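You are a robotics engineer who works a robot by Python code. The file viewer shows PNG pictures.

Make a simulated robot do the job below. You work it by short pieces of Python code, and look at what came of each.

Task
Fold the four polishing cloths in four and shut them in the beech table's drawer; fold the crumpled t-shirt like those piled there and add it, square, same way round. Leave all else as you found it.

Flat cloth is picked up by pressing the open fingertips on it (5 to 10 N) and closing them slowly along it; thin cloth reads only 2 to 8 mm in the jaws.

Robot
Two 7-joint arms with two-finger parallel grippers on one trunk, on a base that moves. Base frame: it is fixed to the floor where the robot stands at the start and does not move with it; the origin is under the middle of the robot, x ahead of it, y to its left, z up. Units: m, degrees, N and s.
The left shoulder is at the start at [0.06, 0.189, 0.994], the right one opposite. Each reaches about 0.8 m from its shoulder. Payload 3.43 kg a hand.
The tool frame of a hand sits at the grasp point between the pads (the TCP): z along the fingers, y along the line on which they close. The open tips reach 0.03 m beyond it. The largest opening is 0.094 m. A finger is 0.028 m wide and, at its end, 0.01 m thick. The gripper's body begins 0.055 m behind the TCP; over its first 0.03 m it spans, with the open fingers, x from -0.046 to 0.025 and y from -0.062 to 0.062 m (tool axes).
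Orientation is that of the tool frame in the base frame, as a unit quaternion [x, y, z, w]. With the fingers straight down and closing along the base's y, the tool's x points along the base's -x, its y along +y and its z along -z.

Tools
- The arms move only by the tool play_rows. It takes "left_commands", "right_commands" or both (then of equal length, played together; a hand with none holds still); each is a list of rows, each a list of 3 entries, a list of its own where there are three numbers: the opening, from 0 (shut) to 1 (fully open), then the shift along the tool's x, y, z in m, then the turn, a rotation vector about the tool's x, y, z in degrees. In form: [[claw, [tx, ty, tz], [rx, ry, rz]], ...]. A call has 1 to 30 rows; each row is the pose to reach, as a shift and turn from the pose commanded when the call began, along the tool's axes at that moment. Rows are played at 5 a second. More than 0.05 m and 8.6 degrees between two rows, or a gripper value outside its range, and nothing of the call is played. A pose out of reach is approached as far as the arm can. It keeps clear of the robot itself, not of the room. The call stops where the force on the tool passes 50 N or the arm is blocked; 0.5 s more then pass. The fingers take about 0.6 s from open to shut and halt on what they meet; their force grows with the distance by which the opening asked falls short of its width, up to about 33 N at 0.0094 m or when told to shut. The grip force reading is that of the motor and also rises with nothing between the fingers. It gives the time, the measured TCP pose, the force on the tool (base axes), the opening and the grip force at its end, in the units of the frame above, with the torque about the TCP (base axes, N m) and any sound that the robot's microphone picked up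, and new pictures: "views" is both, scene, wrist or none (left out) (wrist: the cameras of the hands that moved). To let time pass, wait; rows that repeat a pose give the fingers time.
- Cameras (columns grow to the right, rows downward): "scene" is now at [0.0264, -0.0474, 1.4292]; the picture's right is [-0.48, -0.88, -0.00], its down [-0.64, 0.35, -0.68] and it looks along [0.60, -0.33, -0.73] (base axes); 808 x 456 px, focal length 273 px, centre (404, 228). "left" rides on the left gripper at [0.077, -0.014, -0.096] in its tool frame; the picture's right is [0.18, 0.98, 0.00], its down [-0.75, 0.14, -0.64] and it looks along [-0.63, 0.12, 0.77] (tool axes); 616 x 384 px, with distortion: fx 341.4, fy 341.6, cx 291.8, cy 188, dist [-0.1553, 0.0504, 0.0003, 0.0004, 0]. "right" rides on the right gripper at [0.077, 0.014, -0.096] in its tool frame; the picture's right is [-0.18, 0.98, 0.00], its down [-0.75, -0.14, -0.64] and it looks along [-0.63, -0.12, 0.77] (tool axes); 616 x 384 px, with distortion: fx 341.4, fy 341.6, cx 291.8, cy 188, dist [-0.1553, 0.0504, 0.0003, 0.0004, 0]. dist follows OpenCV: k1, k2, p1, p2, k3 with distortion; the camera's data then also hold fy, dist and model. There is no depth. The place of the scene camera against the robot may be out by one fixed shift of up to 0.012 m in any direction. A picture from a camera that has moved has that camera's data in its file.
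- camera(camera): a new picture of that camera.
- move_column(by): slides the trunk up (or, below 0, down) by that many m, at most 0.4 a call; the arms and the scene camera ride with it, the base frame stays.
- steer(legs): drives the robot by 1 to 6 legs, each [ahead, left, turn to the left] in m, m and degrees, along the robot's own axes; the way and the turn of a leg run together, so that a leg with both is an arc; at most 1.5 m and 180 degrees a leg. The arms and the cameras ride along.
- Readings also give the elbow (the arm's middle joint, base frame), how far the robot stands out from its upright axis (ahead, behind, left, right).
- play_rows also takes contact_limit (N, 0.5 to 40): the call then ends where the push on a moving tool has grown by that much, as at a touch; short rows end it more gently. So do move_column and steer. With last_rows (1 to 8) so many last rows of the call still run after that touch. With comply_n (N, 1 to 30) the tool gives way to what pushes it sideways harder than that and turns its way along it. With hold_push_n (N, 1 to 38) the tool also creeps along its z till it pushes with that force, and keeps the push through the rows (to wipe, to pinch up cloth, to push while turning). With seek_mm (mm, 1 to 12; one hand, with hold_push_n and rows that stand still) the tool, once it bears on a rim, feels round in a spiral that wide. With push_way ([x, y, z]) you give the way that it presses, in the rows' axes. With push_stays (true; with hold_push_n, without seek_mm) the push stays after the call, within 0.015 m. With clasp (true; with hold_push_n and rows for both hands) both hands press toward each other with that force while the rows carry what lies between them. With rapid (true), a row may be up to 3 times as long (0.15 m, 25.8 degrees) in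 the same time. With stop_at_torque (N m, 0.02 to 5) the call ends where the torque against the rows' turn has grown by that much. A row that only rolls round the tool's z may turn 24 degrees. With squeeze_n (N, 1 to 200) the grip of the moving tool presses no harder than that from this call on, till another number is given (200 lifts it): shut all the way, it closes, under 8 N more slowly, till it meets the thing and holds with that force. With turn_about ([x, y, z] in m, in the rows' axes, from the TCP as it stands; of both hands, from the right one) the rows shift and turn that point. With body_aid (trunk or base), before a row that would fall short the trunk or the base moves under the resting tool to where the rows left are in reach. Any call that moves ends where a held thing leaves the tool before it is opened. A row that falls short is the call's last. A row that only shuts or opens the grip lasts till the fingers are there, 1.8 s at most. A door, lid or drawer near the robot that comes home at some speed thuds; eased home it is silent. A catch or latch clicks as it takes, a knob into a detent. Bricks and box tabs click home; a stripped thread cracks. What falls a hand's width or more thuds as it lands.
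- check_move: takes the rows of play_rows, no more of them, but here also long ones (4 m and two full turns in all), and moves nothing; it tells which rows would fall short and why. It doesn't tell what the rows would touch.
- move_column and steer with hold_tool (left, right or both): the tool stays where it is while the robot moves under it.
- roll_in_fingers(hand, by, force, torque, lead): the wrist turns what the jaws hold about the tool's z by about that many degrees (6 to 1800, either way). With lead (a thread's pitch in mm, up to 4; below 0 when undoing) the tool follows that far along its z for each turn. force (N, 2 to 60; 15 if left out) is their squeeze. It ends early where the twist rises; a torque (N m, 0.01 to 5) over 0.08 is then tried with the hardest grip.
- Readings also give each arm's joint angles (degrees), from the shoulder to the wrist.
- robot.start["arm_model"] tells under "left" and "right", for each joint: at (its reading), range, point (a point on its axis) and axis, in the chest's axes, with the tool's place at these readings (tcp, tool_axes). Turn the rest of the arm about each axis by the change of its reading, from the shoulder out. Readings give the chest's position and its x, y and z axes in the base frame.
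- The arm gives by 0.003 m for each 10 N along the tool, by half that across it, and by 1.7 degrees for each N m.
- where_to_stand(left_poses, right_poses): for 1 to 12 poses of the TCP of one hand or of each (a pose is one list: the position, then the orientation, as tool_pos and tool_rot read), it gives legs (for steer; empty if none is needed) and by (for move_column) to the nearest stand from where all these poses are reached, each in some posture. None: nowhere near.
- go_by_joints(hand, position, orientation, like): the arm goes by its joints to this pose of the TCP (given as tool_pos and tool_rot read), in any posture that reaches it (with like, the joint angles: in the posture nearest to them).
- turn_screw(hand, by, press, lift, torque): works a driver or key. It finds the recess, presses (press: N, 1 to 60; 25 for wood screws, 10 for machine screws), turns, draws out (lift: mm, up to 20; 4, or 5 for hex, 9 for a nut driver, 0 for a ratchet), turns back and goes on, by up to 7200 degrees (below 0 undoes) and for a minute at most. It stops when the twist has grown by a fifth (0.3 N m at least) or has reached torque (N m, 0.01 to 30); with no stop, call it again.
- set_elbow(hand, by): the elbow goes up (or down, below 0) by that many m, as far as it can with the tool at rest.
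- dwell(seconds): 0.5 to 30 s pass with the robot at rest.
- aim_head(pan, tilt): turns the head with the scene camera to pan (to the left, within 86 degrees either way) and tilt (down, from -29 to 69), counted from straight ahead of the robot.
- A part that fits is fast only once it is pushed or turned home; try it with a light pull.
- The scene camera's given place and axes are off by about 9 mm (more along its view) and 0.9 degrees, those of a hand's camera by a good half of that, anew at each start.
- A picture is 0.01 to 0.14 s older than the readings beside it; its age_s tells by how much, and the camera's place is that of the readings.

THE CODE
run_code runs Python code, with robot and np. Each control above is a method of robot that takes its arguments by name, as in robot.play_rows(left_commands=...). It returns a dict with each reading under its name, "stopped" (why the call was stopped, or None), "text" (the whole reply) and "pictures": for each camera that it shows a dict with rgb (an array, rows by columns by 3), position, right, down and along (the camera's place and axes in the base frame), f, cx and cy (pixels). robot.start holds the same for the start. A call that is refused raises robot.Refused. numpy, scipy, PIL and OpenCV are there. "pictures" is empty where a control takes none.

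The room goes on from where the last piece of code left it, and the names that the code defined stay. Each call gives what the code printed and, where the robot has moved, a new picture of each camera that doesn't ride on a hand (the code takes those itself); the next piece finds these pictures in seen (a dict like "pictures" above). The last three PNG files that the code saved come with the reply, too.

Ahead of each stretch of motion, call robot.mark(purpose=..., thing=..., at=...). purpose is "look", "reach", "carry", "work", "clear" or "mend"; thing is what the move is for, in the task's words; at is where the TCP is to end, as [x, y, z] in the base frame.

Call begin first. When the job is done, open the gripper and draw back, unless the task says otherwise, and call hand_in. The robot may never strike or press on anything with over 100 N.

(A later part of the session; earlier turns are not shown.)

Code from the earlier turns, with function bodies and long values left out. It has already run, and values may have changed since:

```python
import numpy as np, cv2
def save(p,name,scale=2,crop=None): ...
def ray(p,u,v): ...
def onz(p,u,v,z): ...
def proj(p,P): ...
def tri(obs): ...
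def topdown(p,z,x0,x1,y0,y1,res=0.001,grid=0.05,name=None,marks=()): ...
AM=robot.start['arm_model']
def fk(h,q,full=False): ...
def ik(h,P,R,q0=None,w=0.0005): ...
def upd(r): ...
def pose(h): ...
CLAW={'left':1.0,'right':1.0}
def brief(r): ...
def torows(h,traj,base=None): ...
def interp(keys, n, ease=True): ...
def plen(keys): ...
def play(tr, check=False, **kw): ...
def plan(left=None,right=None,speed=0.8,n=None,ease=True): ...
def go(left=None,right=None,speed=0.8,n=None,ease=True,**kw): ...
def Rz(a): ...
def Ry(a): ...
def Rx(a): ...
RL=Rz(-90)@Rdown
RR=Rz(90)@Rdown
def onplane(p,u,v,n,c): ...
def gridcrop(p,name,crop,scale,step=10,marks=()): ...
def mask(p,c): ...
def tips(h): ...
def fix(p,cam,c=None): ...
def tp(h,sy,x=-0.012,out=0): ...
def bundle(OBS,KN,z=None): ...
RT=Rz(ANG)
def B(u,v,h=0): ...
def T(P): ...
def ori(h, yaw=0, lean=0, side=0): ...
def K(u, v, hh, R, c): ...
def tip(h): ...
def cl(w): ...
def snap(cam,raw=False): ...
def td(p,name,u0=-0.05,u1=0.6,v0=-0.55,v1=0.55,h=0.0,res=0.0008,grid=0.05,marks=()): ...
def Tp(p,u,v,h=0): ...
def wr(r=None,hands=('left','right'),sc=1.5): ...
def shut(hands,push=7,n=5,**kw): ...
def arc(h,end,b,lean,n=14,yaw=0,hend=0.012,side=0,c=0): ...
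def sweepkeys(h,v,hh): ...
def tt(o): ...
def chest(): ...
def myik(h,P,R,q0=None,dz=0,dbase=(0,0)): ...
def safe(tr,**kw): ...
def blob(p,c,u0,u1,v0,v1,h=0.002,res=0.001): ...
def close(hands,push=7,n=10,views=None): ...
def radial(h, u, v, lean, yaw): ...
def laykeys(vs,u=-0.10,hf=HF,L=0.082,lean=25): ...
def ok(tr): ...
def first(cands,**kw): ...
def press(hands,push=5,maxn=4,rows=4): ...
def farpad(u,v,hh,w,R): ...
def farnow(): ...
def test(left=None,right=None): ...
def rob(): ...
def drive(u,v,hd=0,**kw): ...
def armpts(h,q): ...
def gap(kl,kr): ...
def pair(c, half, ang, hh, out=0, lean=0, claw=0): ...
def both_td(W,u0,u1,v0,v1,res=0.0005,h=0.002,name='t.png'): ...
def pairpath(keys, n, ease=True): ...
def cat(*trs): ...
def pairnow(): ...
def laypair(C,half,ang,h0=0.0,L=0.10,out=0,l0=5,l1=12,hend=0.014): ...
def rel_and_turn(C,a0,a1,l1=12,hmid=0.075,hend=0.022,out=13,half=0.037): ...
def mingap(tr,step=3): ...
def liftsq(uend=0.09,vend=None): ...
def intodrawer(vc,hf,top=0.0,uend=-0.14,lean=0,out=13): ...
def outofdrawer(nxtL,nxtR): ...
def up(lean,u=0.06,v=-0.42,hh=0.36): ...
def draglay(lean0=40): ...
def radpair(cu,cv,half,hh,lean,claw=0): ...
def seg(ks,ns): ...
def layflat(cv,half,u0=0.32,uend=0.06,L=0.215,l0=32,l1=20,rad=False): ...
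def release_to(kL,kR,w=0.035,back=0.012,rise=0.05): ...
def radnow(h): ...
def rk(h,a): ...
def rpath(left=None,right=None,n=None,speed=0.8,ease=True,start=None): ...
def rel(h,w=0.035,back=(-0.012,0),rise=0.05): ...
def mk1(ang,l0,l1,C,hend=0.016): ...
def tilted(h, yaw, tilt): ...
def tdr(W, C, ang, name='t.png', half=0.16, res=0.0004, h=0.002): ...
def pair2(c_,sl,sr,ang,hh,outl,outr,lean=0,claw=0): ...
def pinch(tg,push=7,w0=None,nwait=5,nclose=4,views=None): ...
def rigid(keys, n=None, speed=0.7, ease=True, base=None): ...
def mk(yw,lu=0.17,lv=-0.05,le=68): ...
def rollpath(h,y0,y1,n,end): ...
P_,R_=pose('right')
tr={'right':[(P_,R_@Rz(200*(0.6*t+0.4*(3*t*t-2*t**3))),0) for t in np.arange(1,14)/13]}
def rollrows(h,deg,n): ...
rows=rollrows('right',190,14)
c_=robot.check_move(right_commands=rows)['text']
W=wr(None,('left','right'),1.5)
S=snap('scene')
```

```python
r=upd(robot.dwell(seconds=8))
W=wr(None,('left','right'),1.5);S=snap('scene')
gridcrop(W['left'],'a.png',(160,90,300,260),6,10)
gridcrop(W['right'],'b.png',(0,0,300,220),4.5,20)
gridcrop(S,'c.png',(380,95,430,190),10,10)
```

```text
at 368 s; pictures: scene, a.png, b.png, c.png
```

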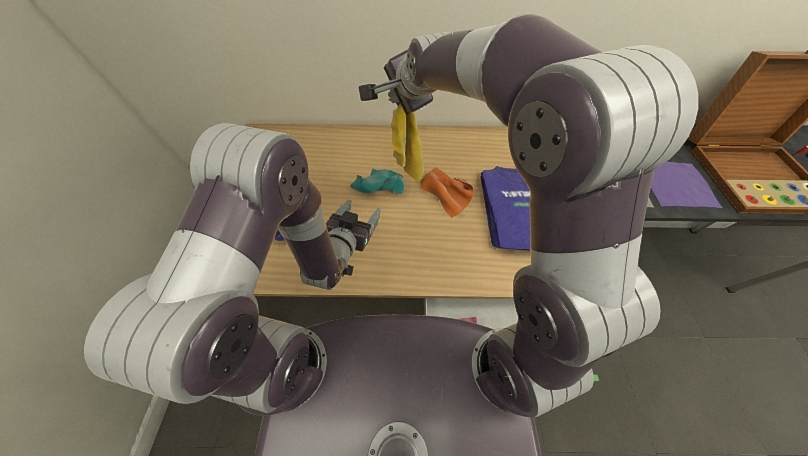

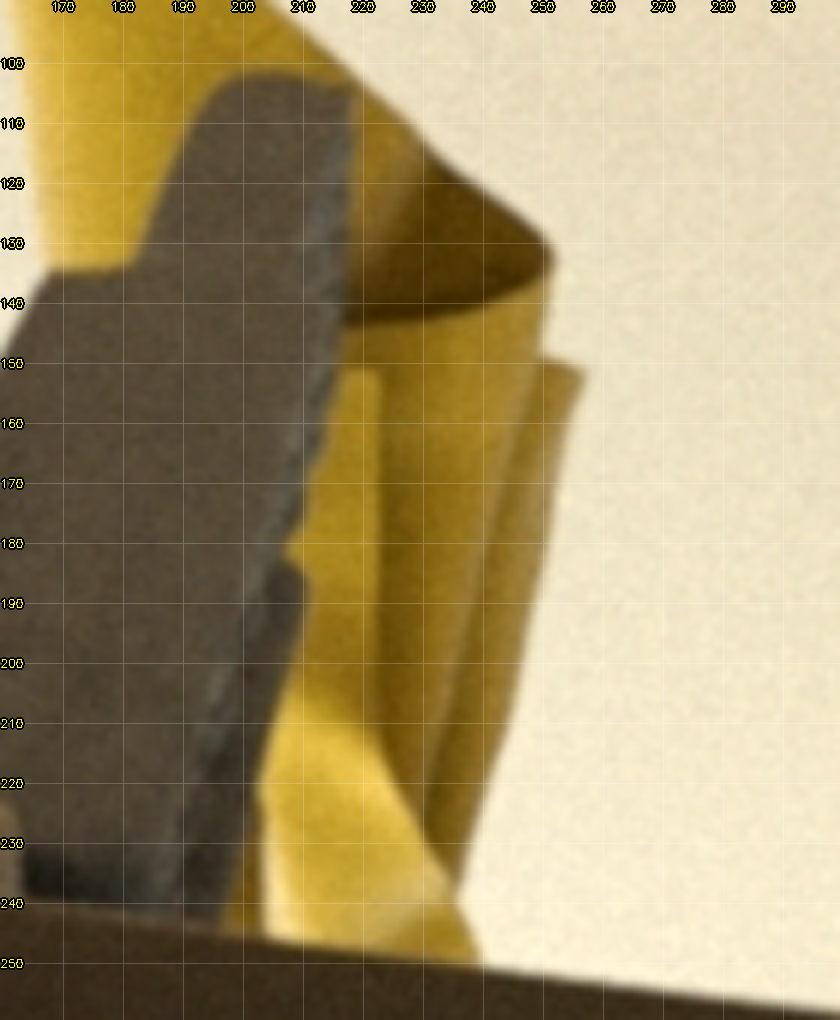

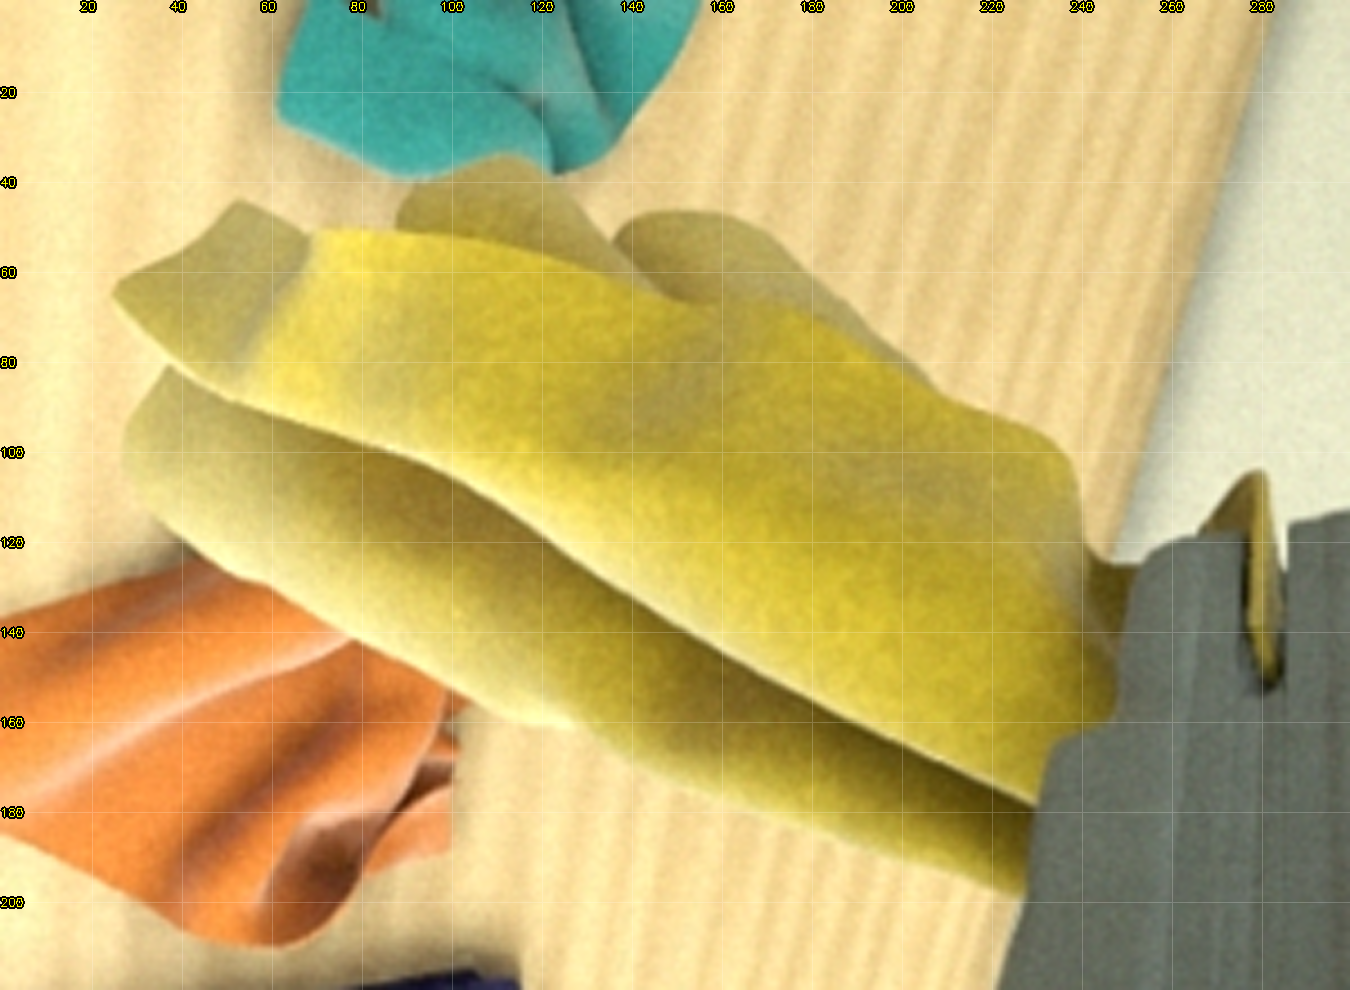

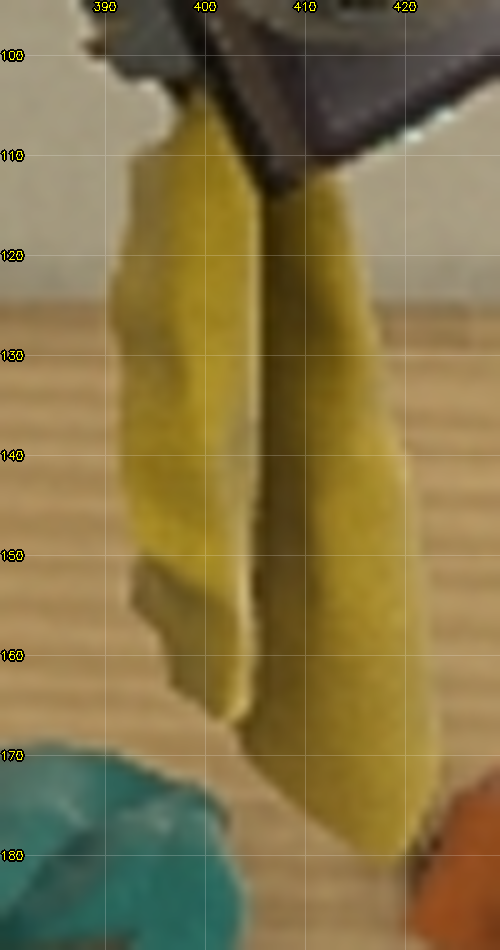

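```python
L_,R_c=W['left'],W['right']
for nm,obs in (('corner',[(L_,222,151),(R_c,52.5,44),(S,396,163)]),('corner LR',[(L_,222,151),(R_c,52.5,44)]),('corner LS',[(L_,222,151),(S,396,163)]),('kink',[(L_,222,212),(R_c,69,51),(S,393.5,150)]),('foldend',[(R_c,25,65),(S,403,167)]),('p2',[(L_,252,133),(R_c,113,34)]),('p3',[(L_,257,151),(R_c,150,46)])):
    X,e=tri(obs);print(nm,T(X),e,'d',round(np.linalg.norm(T(X)-tip('right')),3),'left',proj(L_,X),'scene',proj(S,X))
c_,A_=chest();print('shoulder',T(c_+A_@np.array(AM['left']['point'][1])))
```

```text
corner [ 0.2914 -0.1362  0.2405] [array([-7.1, -0.3]), array([ 3.7, -8.3]), array([-0.1, -0.2])] d 0.174 left [214.9134 150.6971] scene [395.9416 162.8355]
corner LR [ 0.2916 -0.1362  0.2408] [array([-6.9, -0. ]), array([ 4.3, -8.2])] d 0.174 left [215.0534 150.9512] scene [395.9273 162.704 ]
corner LS [ 0.2934 -0.1336  0.2397] [array([-3.3, -1.3]), array([-1. , -0.5])] d 0.175 left [218.7267 149.7104] scene [395.0088 162.5094]
kink [ 0.2837 -0.1307  0.2932] [array([-6.5,  0.1]), array([ 5.6, -8.1]), array([-0.3,  0.1])] d 0.126 left [215.5419 212.1196] scene [393.2393 150.1339]
foldend [ 0.2737 -0.1559  0.2431] [array([-0.1, -0.4]), array([ 0.1, -0. ])] d 0.177 left [184.1722 154.679 ] scene [403.0804 166.9511]
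p2 [ 0.3354 -0.1244  0.2291] [array([-6.7, -0.6]), array([ 3.7, -7.9])] d 0.182 left [245.3142 132.3836] scene [392.1839 154.4475]
p3 [ 0.3548 -0.1248  0.2503] [array([-7.2, -0.7]), array([ 4.3, -9.2])] d 0.163 left [249.7949 150.281 ] scene [392.2177 143.9563]
shoulder [-0.2074  0.0396  0.3633]
at 368 s; pictures: none, as the robot has not moved
```

```python
def azori(h,az,lean,yr): return RT@Rz(az)@Ry(-lean)@Rz(yr)@(RL if h=='left' else RR)
def aznow(h):
    R=pose(h)[1];z=RT.T@R[:,2];az=np.degrees(np.arctan2(z[1],z[0]));le=np.degrees(np.arccos(-z[2]))
    M=(RT@Rz(az)@Ry(-le)).T@R@(RL if h=='left' else RR).T
    return [*tip(h),az,le,np.degrees(np.arctan2(M[1,0],M[0,0])),CLAW[h]]
def ak(h,a): return K(a[0],a[1],a[2],azori(h,a[3],a[4],a[5]),a[6])
def apath(left=None,right=None,n=None,speed=0.8,ease=True,start=None):
    KS={}
    for h,ks in(('left',left),('right',right)):
        if ks:
            s=list((start or {}).get(h,aznow(h)));s[5]+=360*np.round((ks[0][5]-s[5])/360)
            KS[h]=np.array([s]+[list(k) for k in ks],float)
    def L(h,a,b): return max(plen([ak(h,a+(b-a)*t) for t in np.linspace(0,1,5)]),abs(a[6]-b[6])*2,0.05)
    D={h:np.r_[0,np.cumsum([L(h,a,b) for a,b in zip(k[:-1],k[1:])])] for h,k in KS.items()}
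    if n is None: n=max(2,int(np.ceil(max(d[-1] for d in D.values())*(1.2 if ease else 1)/speed)))
    t=np.arange(1,n+1)/n
    if ease:t=0.6*t+0.4*(3*t*t-2*t**3)
    return {h:[ak(h,[np.interp(x*D[h][-1],D[h],k[:,j]) for j in range(7)]) for x in t] for h,k in KS.items()}
print(np.round(aznow('left'),3),np.round(aznow('right'),3))
for az in (50,60,75):
  for u_,v_ in((0.25,-0.12),(0.2,-0.12),(0.2,-0.05),(0.28,-0.12)):
    print('R',az,u_,v_,ok(apath(right=[[u_,v_,0.41,az,48,-165,0]]))[1][:150])
for az in (-50,-65,-80):
  for u_,v_ in((0.22,-0.08),(0.17,-0.08),(0.17,-0.15)):
    print('L',az,u_,v_,ok(apath(left=[[u_,v_,0.24,az,70,90,0.4]]))[1][:150])
```

```text
[  0.17   -0.051   0.2   -13.673  67.829  85.322   0.735] [   0.329   -0.14     0.411   20.376   48.089 -165.022    0.   ]
R 50 0.25 -0.12 every row is in reach
R 50 0.2 -0.12 every row is in reach
R 50 0.2 -0.05 every row is in reach
R 50 0.28 -0.12 every row is in reach
R 60 0.25 -0.12 every row is in reach
R 60 0.2 -0.12 every row is in reach
R 60 0.2 -0.05 every row is in reach
R 60 0.28 -0.12 every row is in reach
R 75 0.25 -0.12 right hand would fall short: row 10 (row 10: joint 6 at its end (1 is at the shoulder); short by 0.004 m and 3.0 degrees; another posture of the arm r
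R 75 0.2 -0.12 every row is in reach
R 75 0.2 -0.05 every row is in reach
R 75 0.28 -0.12 right hand would fall short: row 10 (row 10: joint 6 at its end (1 is at the shoulder); short by 0.003 m and 5.0 degrees; another posture of the arm r
L -50 0.22 -0.08 every row is in reach
L -50 0.17 -0.08 every row is in reach
L -50 0.17 -0.15 every row is in reach
L -65 0.22 -0.08 every row is in reach
L -65 0.17 -0.08 every row is in reach
L -65 0.17 -0.15 every row is in reach
L -80 0.22 -0.08 every row is in reach
L -80 0.17 -0.08 every row is in reach
L -80 0.17 -0.15 every row is in reach
at 368 s; pictures: scene
```

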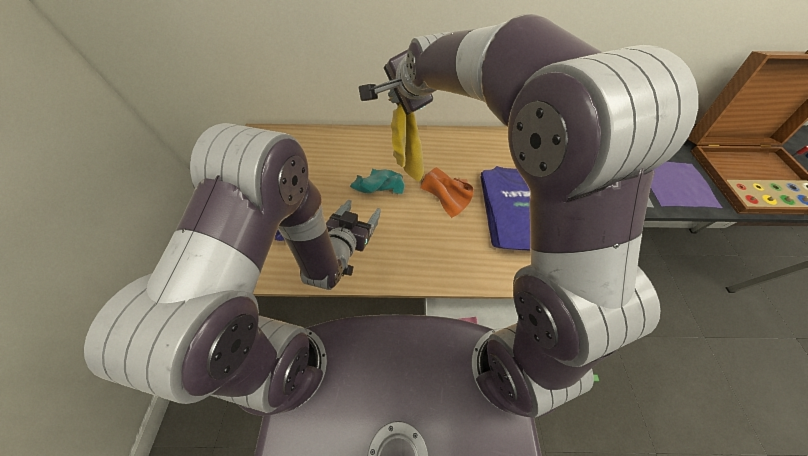

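```python
robot.mark(purpose='reach',thing='yellow polishing cloth, second corner',at=list(map(float,B(0.16,-0.04,0.26))))
tr=apath(left=[[0.158,-0.06,0.255,-78,72,90,cl(0.04)]],right=[[0.2,-0.13,0.41,70,48,-165,0]],n=15);print(mingap(tr))
r=first([tr])
if r:
    r=upd(robot.dwell(seconds=2))
    W=wr(None,('left','right'),1.5);S=snap('scene');save(S,'s.png',5,(320,100,480,280))
```

```text
0.156
variant 0
t=372.0 stop=None 
 left p=[ 0.7976 -0.0763  1.0666] F=[-0.1, -0.8, 0.0] w=0.0396 g=0.0 q=[20.6, 20.1, 37.5, 101.0, -104.4, -76.2, 21.7]
 right p=[ 0.8275 -0.1981  1.2323] F=[-0.3, 0.7, 0.3] w=0.0023 g=33.2 q=[-7.1, -0.9, 23.6, 93.5, 56.1, 53.4, -18.9] 
 base [0.3672, -0.1561, -5.3] chest [0.371, -0.1574, 1.1651] out [0.49, 0.25, 0.36, 0.26] left joints allow a turn about the tool's z of: [210.0, -150.0] right joints allow a turn about the tool's z of: [190.0, -150.0]
tips [ 0.158  -0.0599  0.2553] [ 0.1999 -0.1297  0.4104]
at 374 s; pictures: scene, w.png, s.png
```

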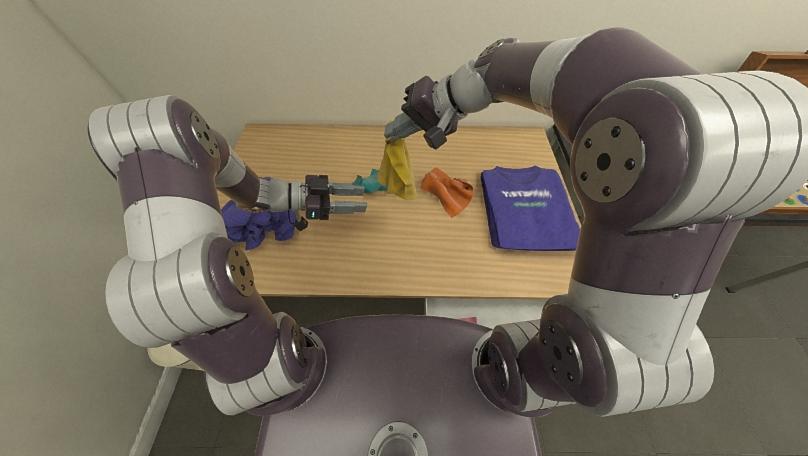

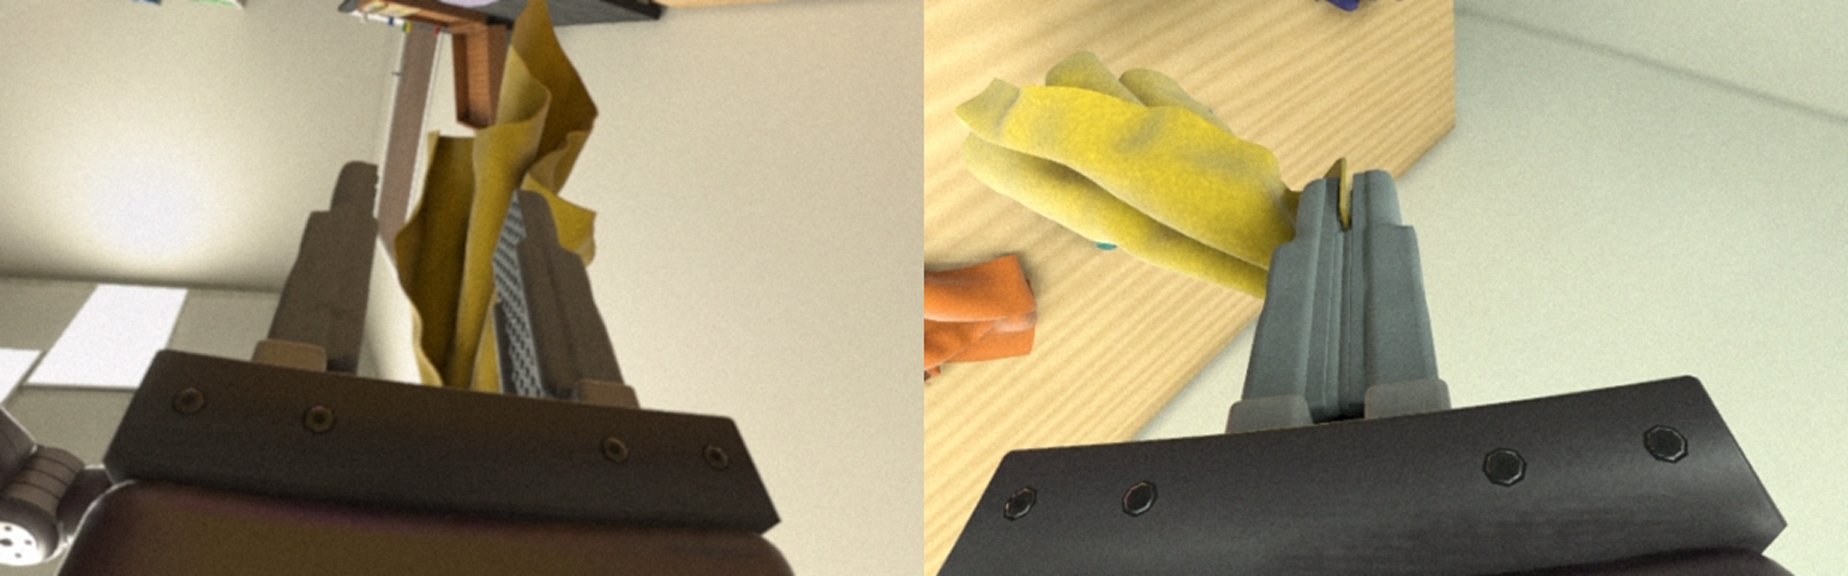

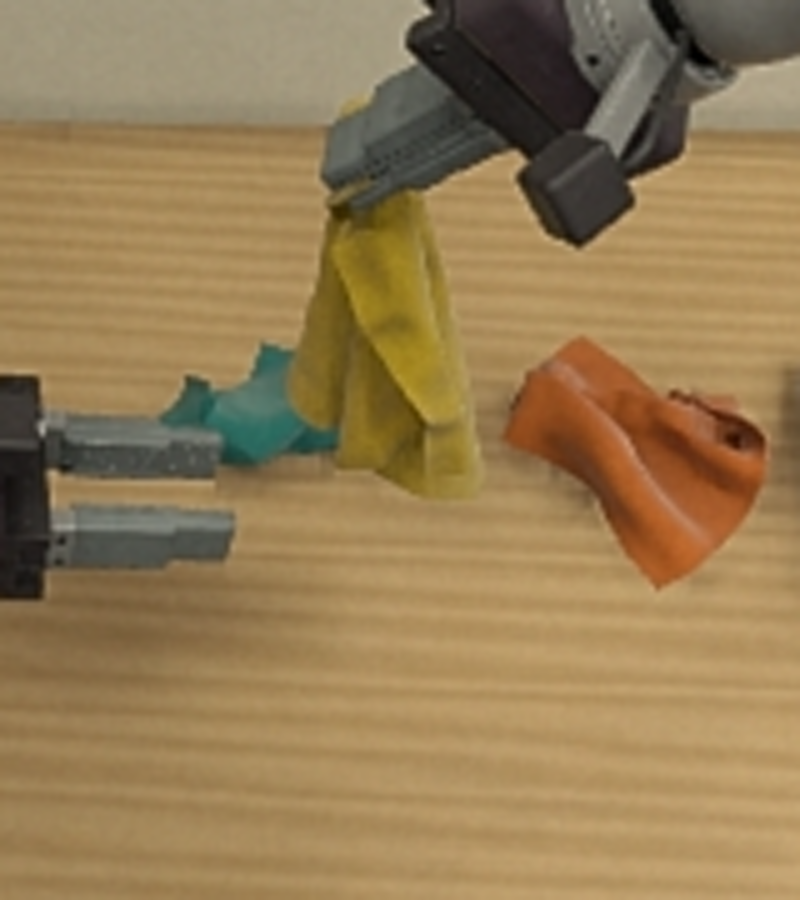

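```python
W=wr(None,('left','right'),1.5);S=snap('scene')
gridcrop(W['left'],'a.png',(220,0,420,260),4,20)
gridcrop(W['right'],'b.png',(0,20,200,140),5,20)
L_,R_c=W['left'],W['right']
for nm,obs in (('corner',[(L_,286,89),(R_c,48,52)]),('cornerS',[(L_,286,89),(S,405,196)]),('kink',[(L_,264,160),(R_c,64,58)]),('kinkS',[(L_,264,160),(S,405,184.5)]),('fold',[(L_,305,92),(R_c,22,73)]),('p2',[(L_,366,65),(R_c,107,35)]),('p3',[(L_,397,141),(R_c,148,47)])):
    X,e=tri(obs);print(nm,T(X),e,'left',proj(L_,X),'scene',proj(S,X),'tool',pose('left')[1].T@(X-pose('left')[0]))
```

```text
corner [ 0.18   -0.1645  0.2451] [array([-4.3, -2.5]), array([5.4, 3.9])] left [281.6945  86.5013] scene [406.4356 193.9384] tool [-0.0233 -0.0006  0.1345]
cornerS [ 0.1791 -0.1599  0.2437] [array([-3.6, -3.8]), array([-0.4, -1.4])] left [282.4174  85.1668] scene [404.6057 194.5646] tool [-0.0205 -0.0005  0.1305]
kink [ 0.1703 -0.165   0.2994] [array([-6.4, -4. ]), array([10.6,  7. ])] left [257.5813 156.017 ] scene [406.9051 182.6353] tool [-0.0744 -0.0102  0.1162]
kinkS [ 0.1711 -0.1591  0.2974] [array([-3.5, -3.9]), array([-0.6, -1.6])] left [260.494  156.0877] scene [404.3784 182.9038] tool [-0.0708 -0.0081  0.1116]
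fold [ 0.1914 -0.1812  0.2437] [array([-14.2,  -8. ]), array([20., 12.])] left [290.8073  83.987 ] scene [413.0241 190.7515] tool [-0.0278  0.007   0.1528]
p2 [ 0.2074 -0.115   0.2158] [array([-12. ,  -9.1]), array([10.8,  6.5])] left [353.9902  55.8758] scene [387.6801 192.6396] tool [0.0177 0.0366 0.1032]
p3 [ 0.2227 -0.0952  0.2498] [array([-18.6, -19.2]), array([20. ,  7.3])] left [378.3961 121.8154] scene [379.5622 179.6301] tool [-0.0096  0.0558  0.0774]
at 374 s; pictures: w.png, a.png, b.png
```

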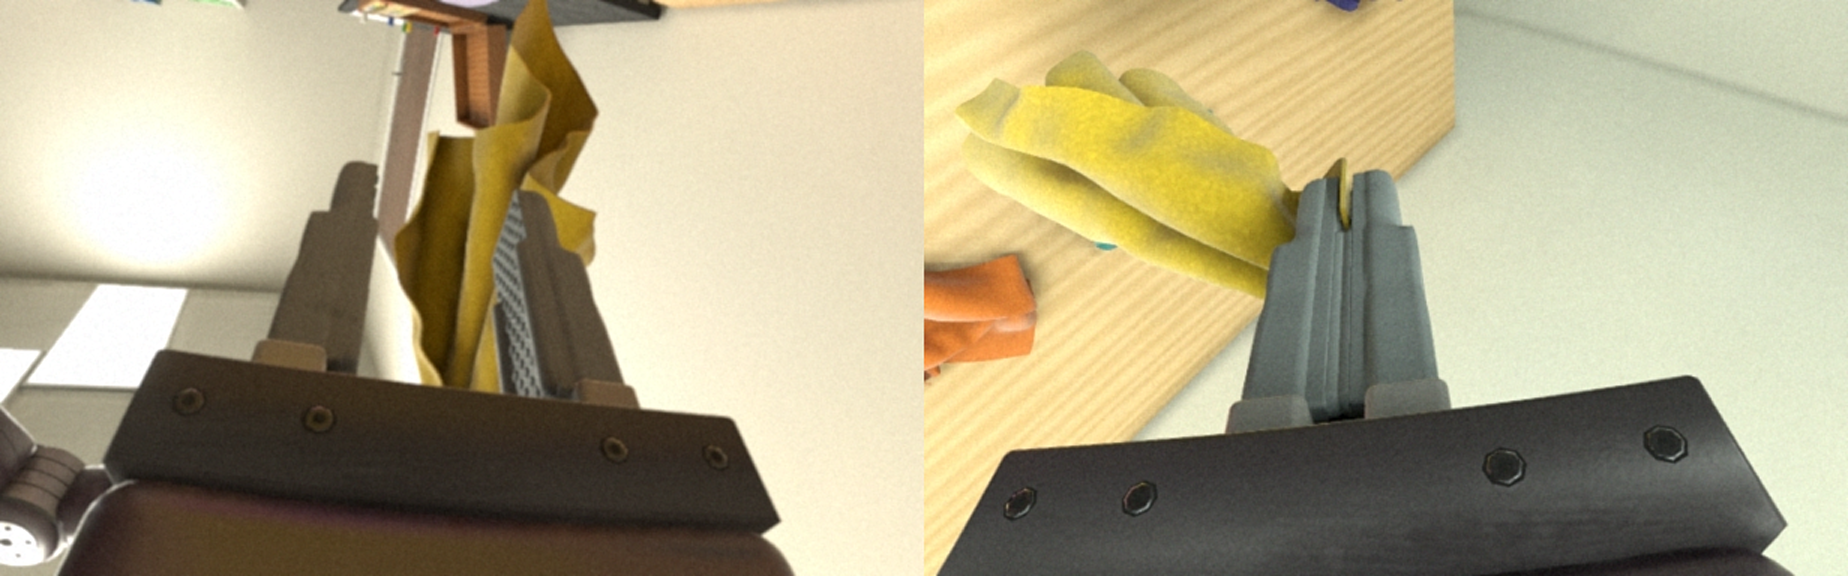

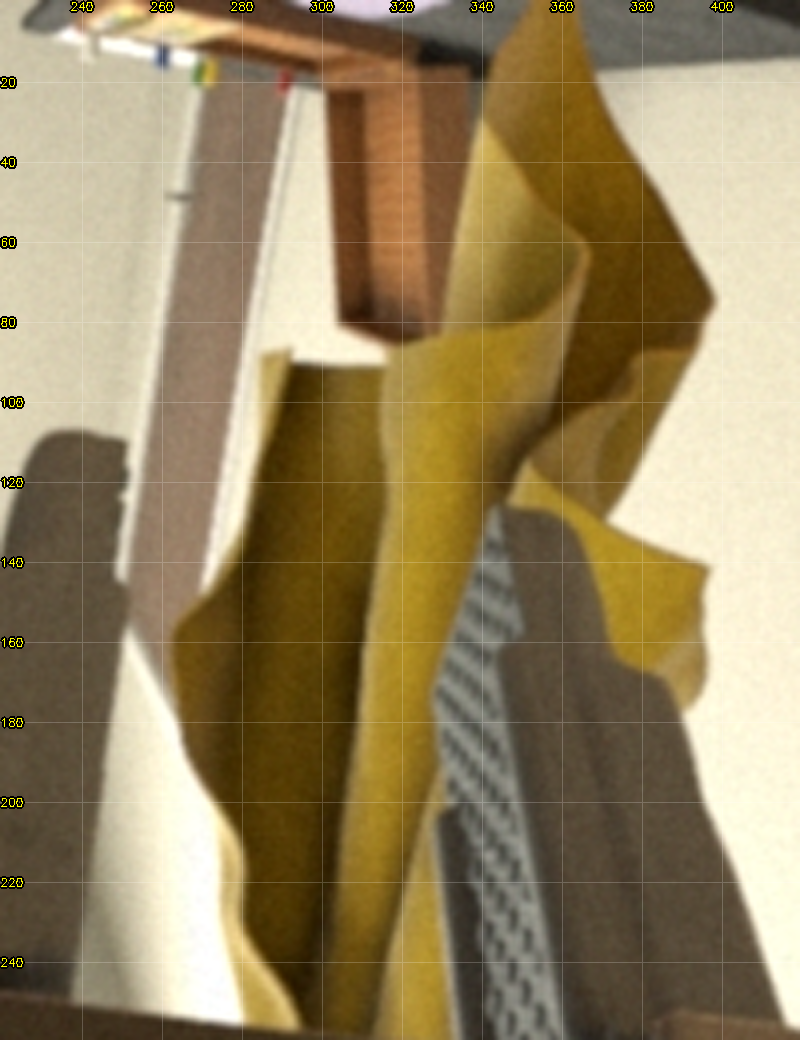

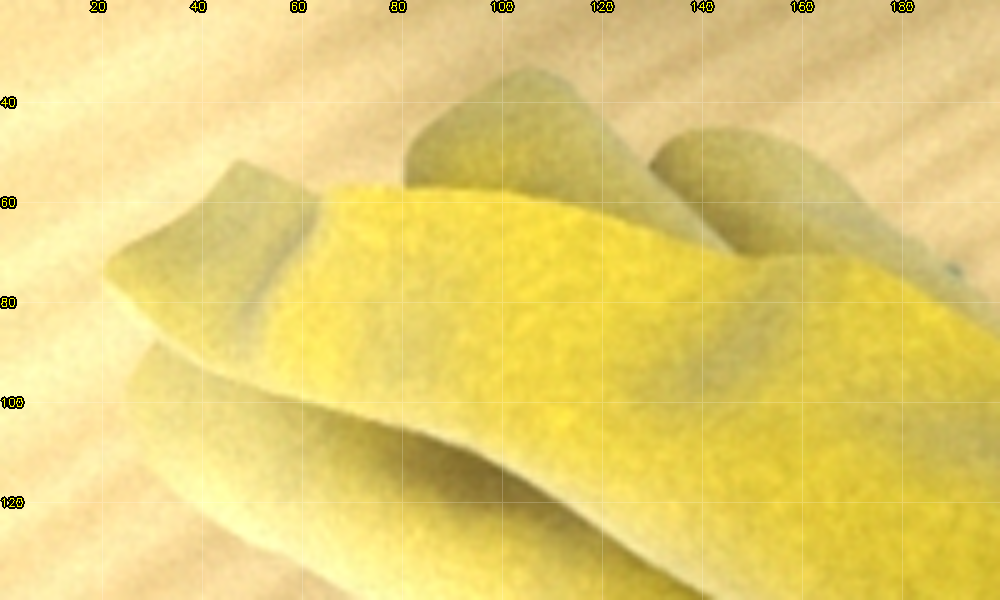

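```python
P_,R_=pose('left')
def toolk(h,d,c_,base=None):
    P,R=pose(h) if base is None else base
    return (P+R@np.array(d,float),R,c_)
r=first([plan(left=[toolk('left',[-0.033,-0.004,0.07],cl(0.025)),toolk('left',[-0.034,-0.004,0.118],cl(0.025))],n=7)],views='both')
W=wr(r,('left','right'),1.5);S=fix(r['pictures']['scene'],'scene');save(S,'s.png',6,(340,120,460,240))
```

```text
variant 0
t=376.3 stop=None 
 left p=[ 0.8095 -0.199   1.0623] F=[-0.2, -0.7, 0.3] w=0.0244 g=0.1 q=[-0.2, 20.7, 38.5, 99.9, -84.8, -69.2, 21.5]
 right p=[ 0.8274 -0.1984  1.2324] F=[-0.3, 0.7, 0.2] w=0.0023 g=33.0 q=[-7.1, -1.0, 23.6, 93.5, 56.1, 53.4, -18.9] 
 base [0.3672, -0.1561, -5.3] chest [0.371, -0.1578, 1.1651] out [0.49, 0.25, 0.26, 0.26] left joints allow a turn about the tool's z of: [210.0, -150.0]
tips [ 0.1805 -0.1812  0.2512] [ 0.1997 -0.13    0.4105]
at 377 s; pictures: scene, w.png, s.png
```

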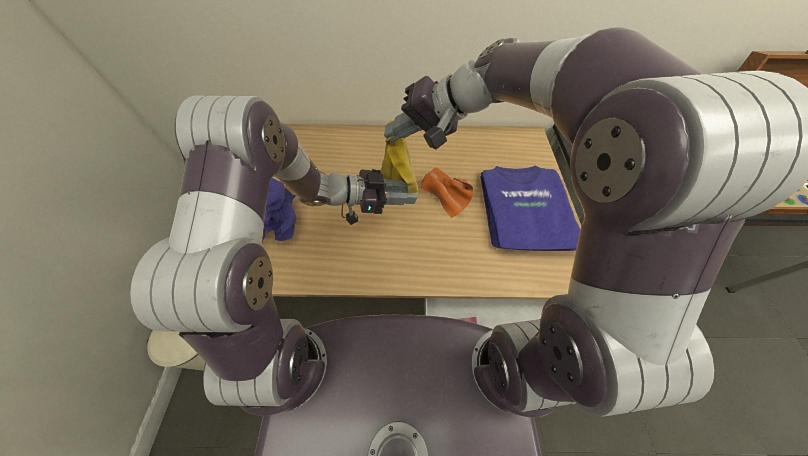

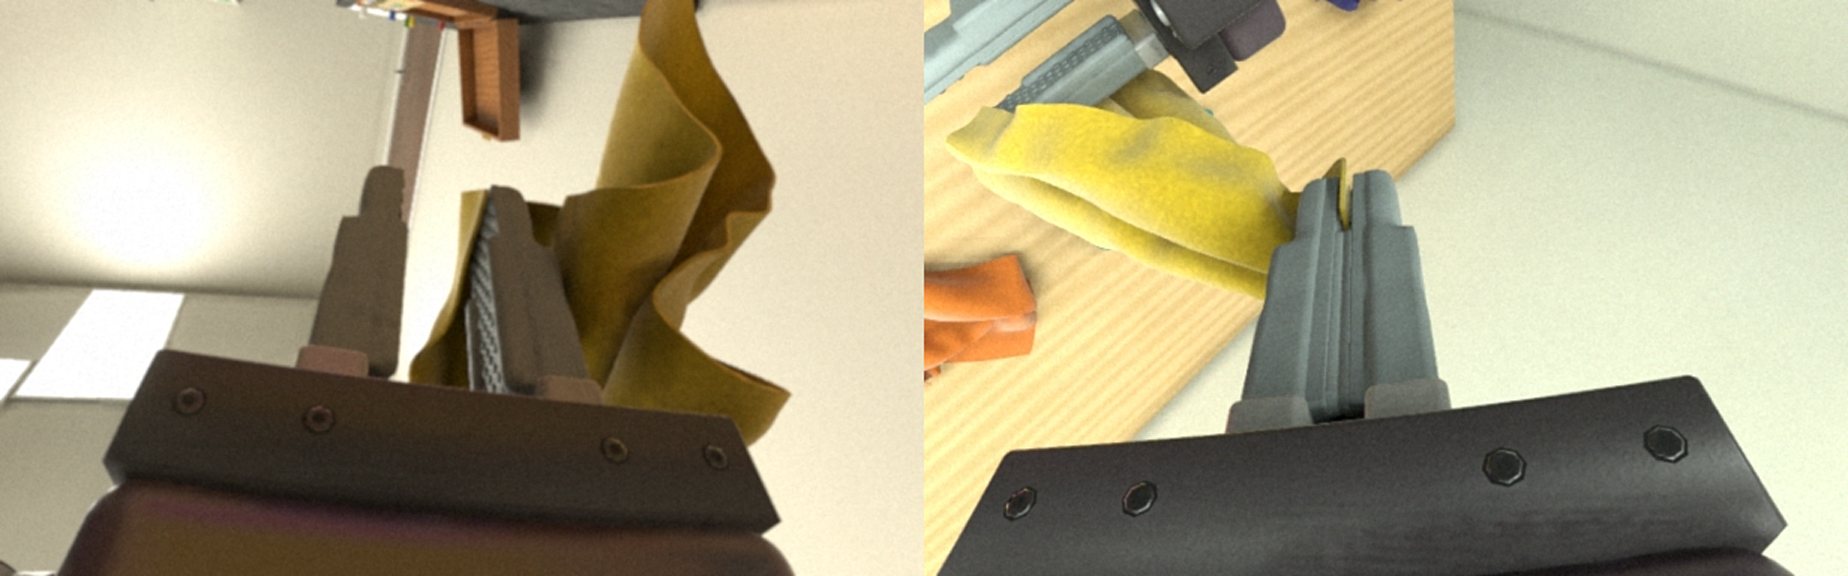

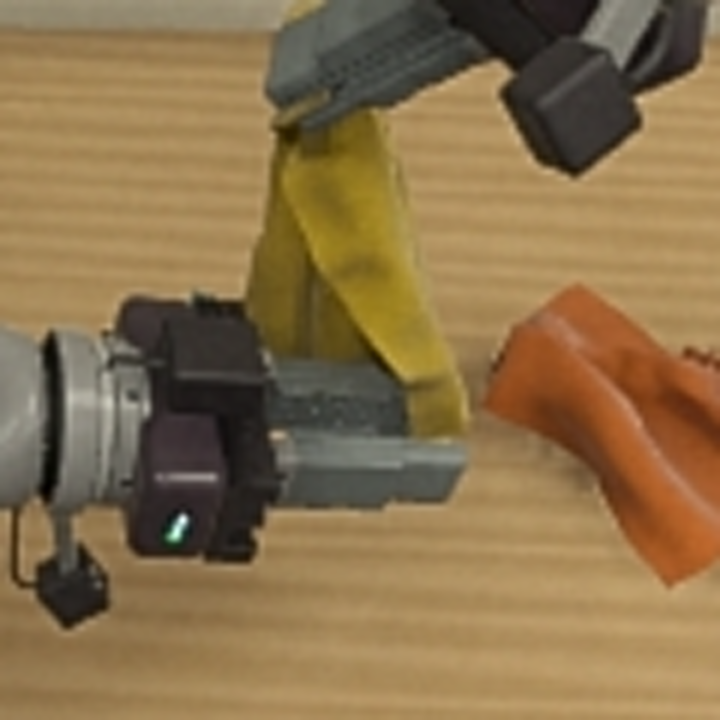

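```python
tr={'left':[toolk('left',d,c_) for d,c_ in (([0,0.003,0.002],cl(0.012)),([0,0.005,0.003],0),([0,0.005,0.003],0),([0,0.005,0.003],0))]}
r=play(tr,views='both');brief(r)
W=wr(r,('left','right'),1.5);S=fix(r['pictures']['scene'],'scene');save(S,'s.png',6,(340,120,460,240))
```

```text
t=377.8 stop=None 
 left p=[ 0.8143 -0.2019  1.0612] F=[-0.3, -0.6, 0.4] w=0.0020 g=32.7 q=[-0.6, 21.7, 38.1, 98.8, -84.7, -69.0, 22.2]
 right p=[ 0.8274 -0.1985  1.2323] F=[-0.3, 0.7, 0.0] w=0.0023 g=33.3 q=[-7.1, -1.0, 23.6, 93.5, 56.1, 53.4, -18.9] 
 base [0.3672, -0.1561, -5.3] chest [0.371, -0.1579, 1.1651] out [0.49, 0.25, 0.26, 0.26] left joints allow a turn about the tool's z of: [210.0, -150.0]
at 378 s; pictures: scene, w.png, s.png
```

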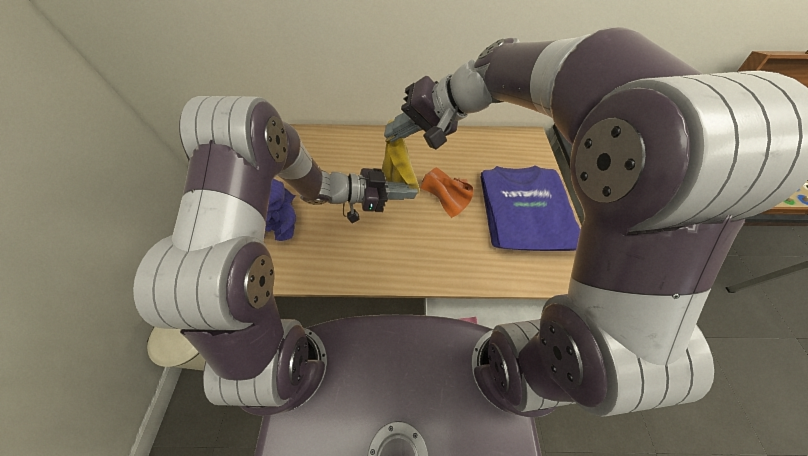

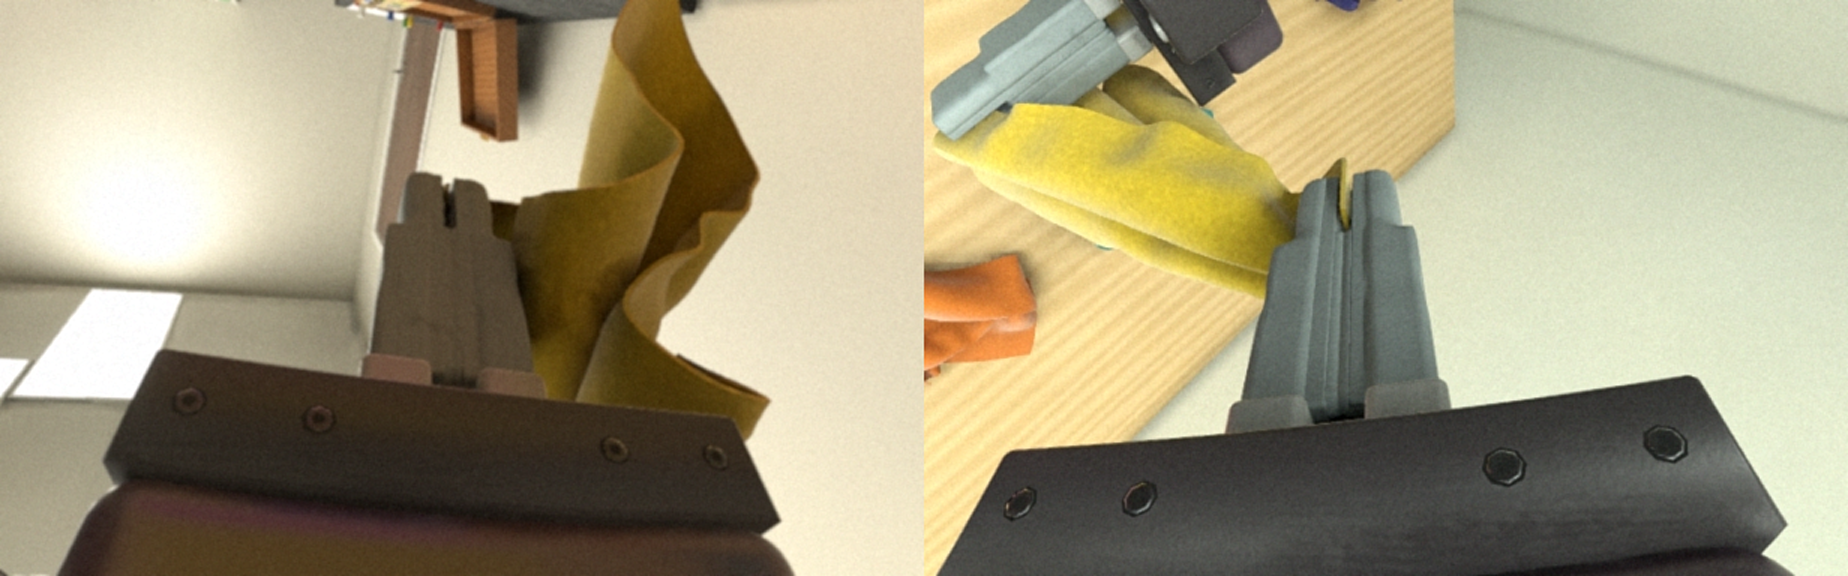

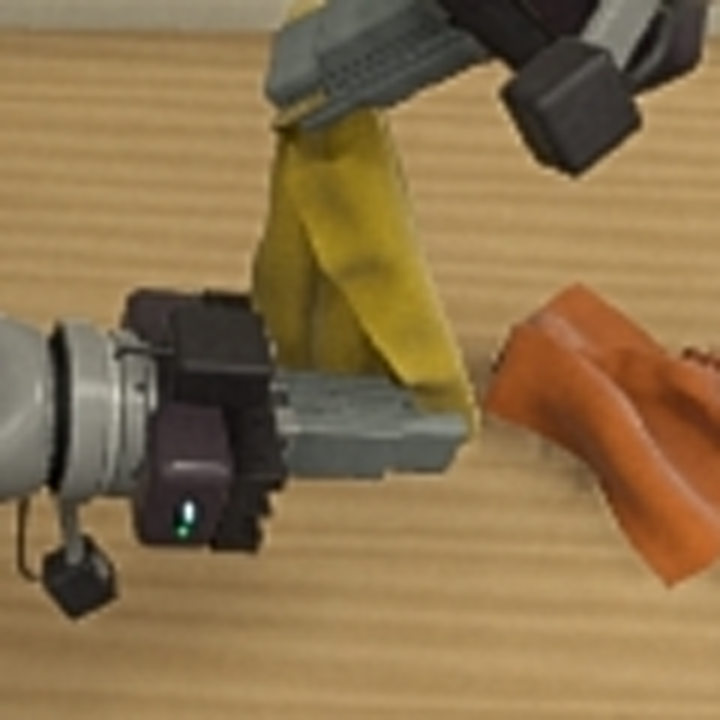

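```python
robot.mark(purpose='work',thing='yellow polishing cloth: spread it between both hands',at=list(map(float,B(0.17,0.05,0.32))))
print(np.round(aznow('left'),3),np.round(aznow('right'),3))
def spread(keysR,oriL,dist,n=18):
    # right tip moves straight; left tip swings round it on an arc
    a,b=aznow('left'),aznow('right');b[5]+=360*np.round((keysR[5]-b[5])/360);d0=np.array(a[:3])-b[:3];r0=np.linalg.norm(d0);d1=np.array([0,1,0.])
    om=np.arccos(d0@d1/r0);L=[];R=[]
    oL_=np.array([a[3:6]]+oriL,float)
    for t in np.arange(1,n+1)/n:
        t=0.5*t+0.5*(3*t*t-2*t**3)
        rb=np.array(b)+(np.array(keysR)-b)*t
        d=(np.sin((1-t)*om)*d0/r0+np.sin(t*om)*d1)/np.sin(om)*(r0+(dist-r0)*t**2)
        o=[np.interp(t,np.linspace(0,1,len(oL_)),oL_[:,j]) for j in range(3)]
        R.append(ak('right',rb));L.append(ak('left',[*(rb[:3]+d),*o,0]))
    return {'left':L,'right':R}
c_=[spread([0.17,-0.135,0.30,az,48,-250,0],[[-35,66,75],[-3,62,40],[0,35,0]],0.185,n=22) for az in(60,50)]
print([mingap(t) for t in c_])
for t in c_: print(ok(t)[1])
```

```text
[  0.186  -0.184   0.25  -77.656  72.372  89.789   0.   ] [   0.2     -0.13     0.41    70.43    48.347 -165.489    0.   ]
[np.float64(0.094), np.float64(0.094)]
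left hand would fall short: row 22 (row 22: joint 4 at its end (1 is at the shoulder); short by 0.006 m and 3.0 degrees; another posture of the arm reaches the last pose; with body_aid the robot looks for a place from which the rows are in reach)
left hand would fall short: row 22 (row 22: joint 4 at its end (1 is at the shoulder); short by 0.006 m and 3.0 degrees; another posture of the arm reaches the last pose; with body_aid the robot looks for a place from which the rows are in reach)
at 379 s; pictures: scene
```

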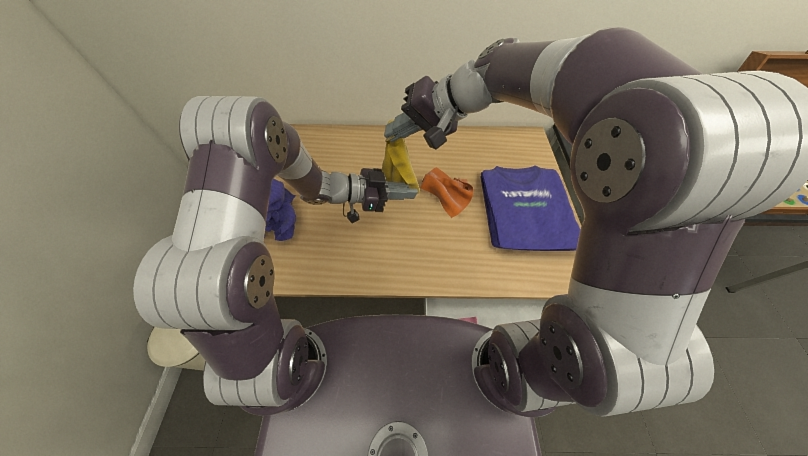

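```python
c_=[spread([0.22,-0.135,0.30,az,48,-250,0],[[-35,66,75],[-3,60,40],[0,35,0]],0.185,n=22) for az in(60,50)]
r=first(c_,views='both')
if r:
    W=wr(r,('left','right'),1.5);S=fix(r['pictures']['scene'],'scene');save(S,'s.png',5,(270,100,470,260))
```

```text
variant 0
t=385.4 stop=None 
 left p=[0.8571 0.0015 1.1285] F=[-0.7, -5.4, -0.2] w=0.0020 g=33.1 q=[2.4, 13.8, -8.2, 133.1, -164.2, -6.2, 72.0]
 right p=[ 0.8444 -0.2017  1.1221] F=[0.0, 5.1, 0.8] w=0.0023 g=33.2 q=[-9.0, 4.5, 31.4, 101.5, 80.0, 35.8, 42.8] 
 base [0.3672, -0.1561, -5.3] chest [0.3709, -0.1577, 1.1681] out [0.5, 0.25, 0.3, 0.26] left joints allow a turn about the tool's z of: [240.0, -90.0] right joints allow a turn about the tool's z of: [130.0, -230.0]
tips [0.2218 0.0505 0.302 ] [ 0.2207 -0.1335  0.3002]
at 386 s; pictures: scene, w.png, s.png
```

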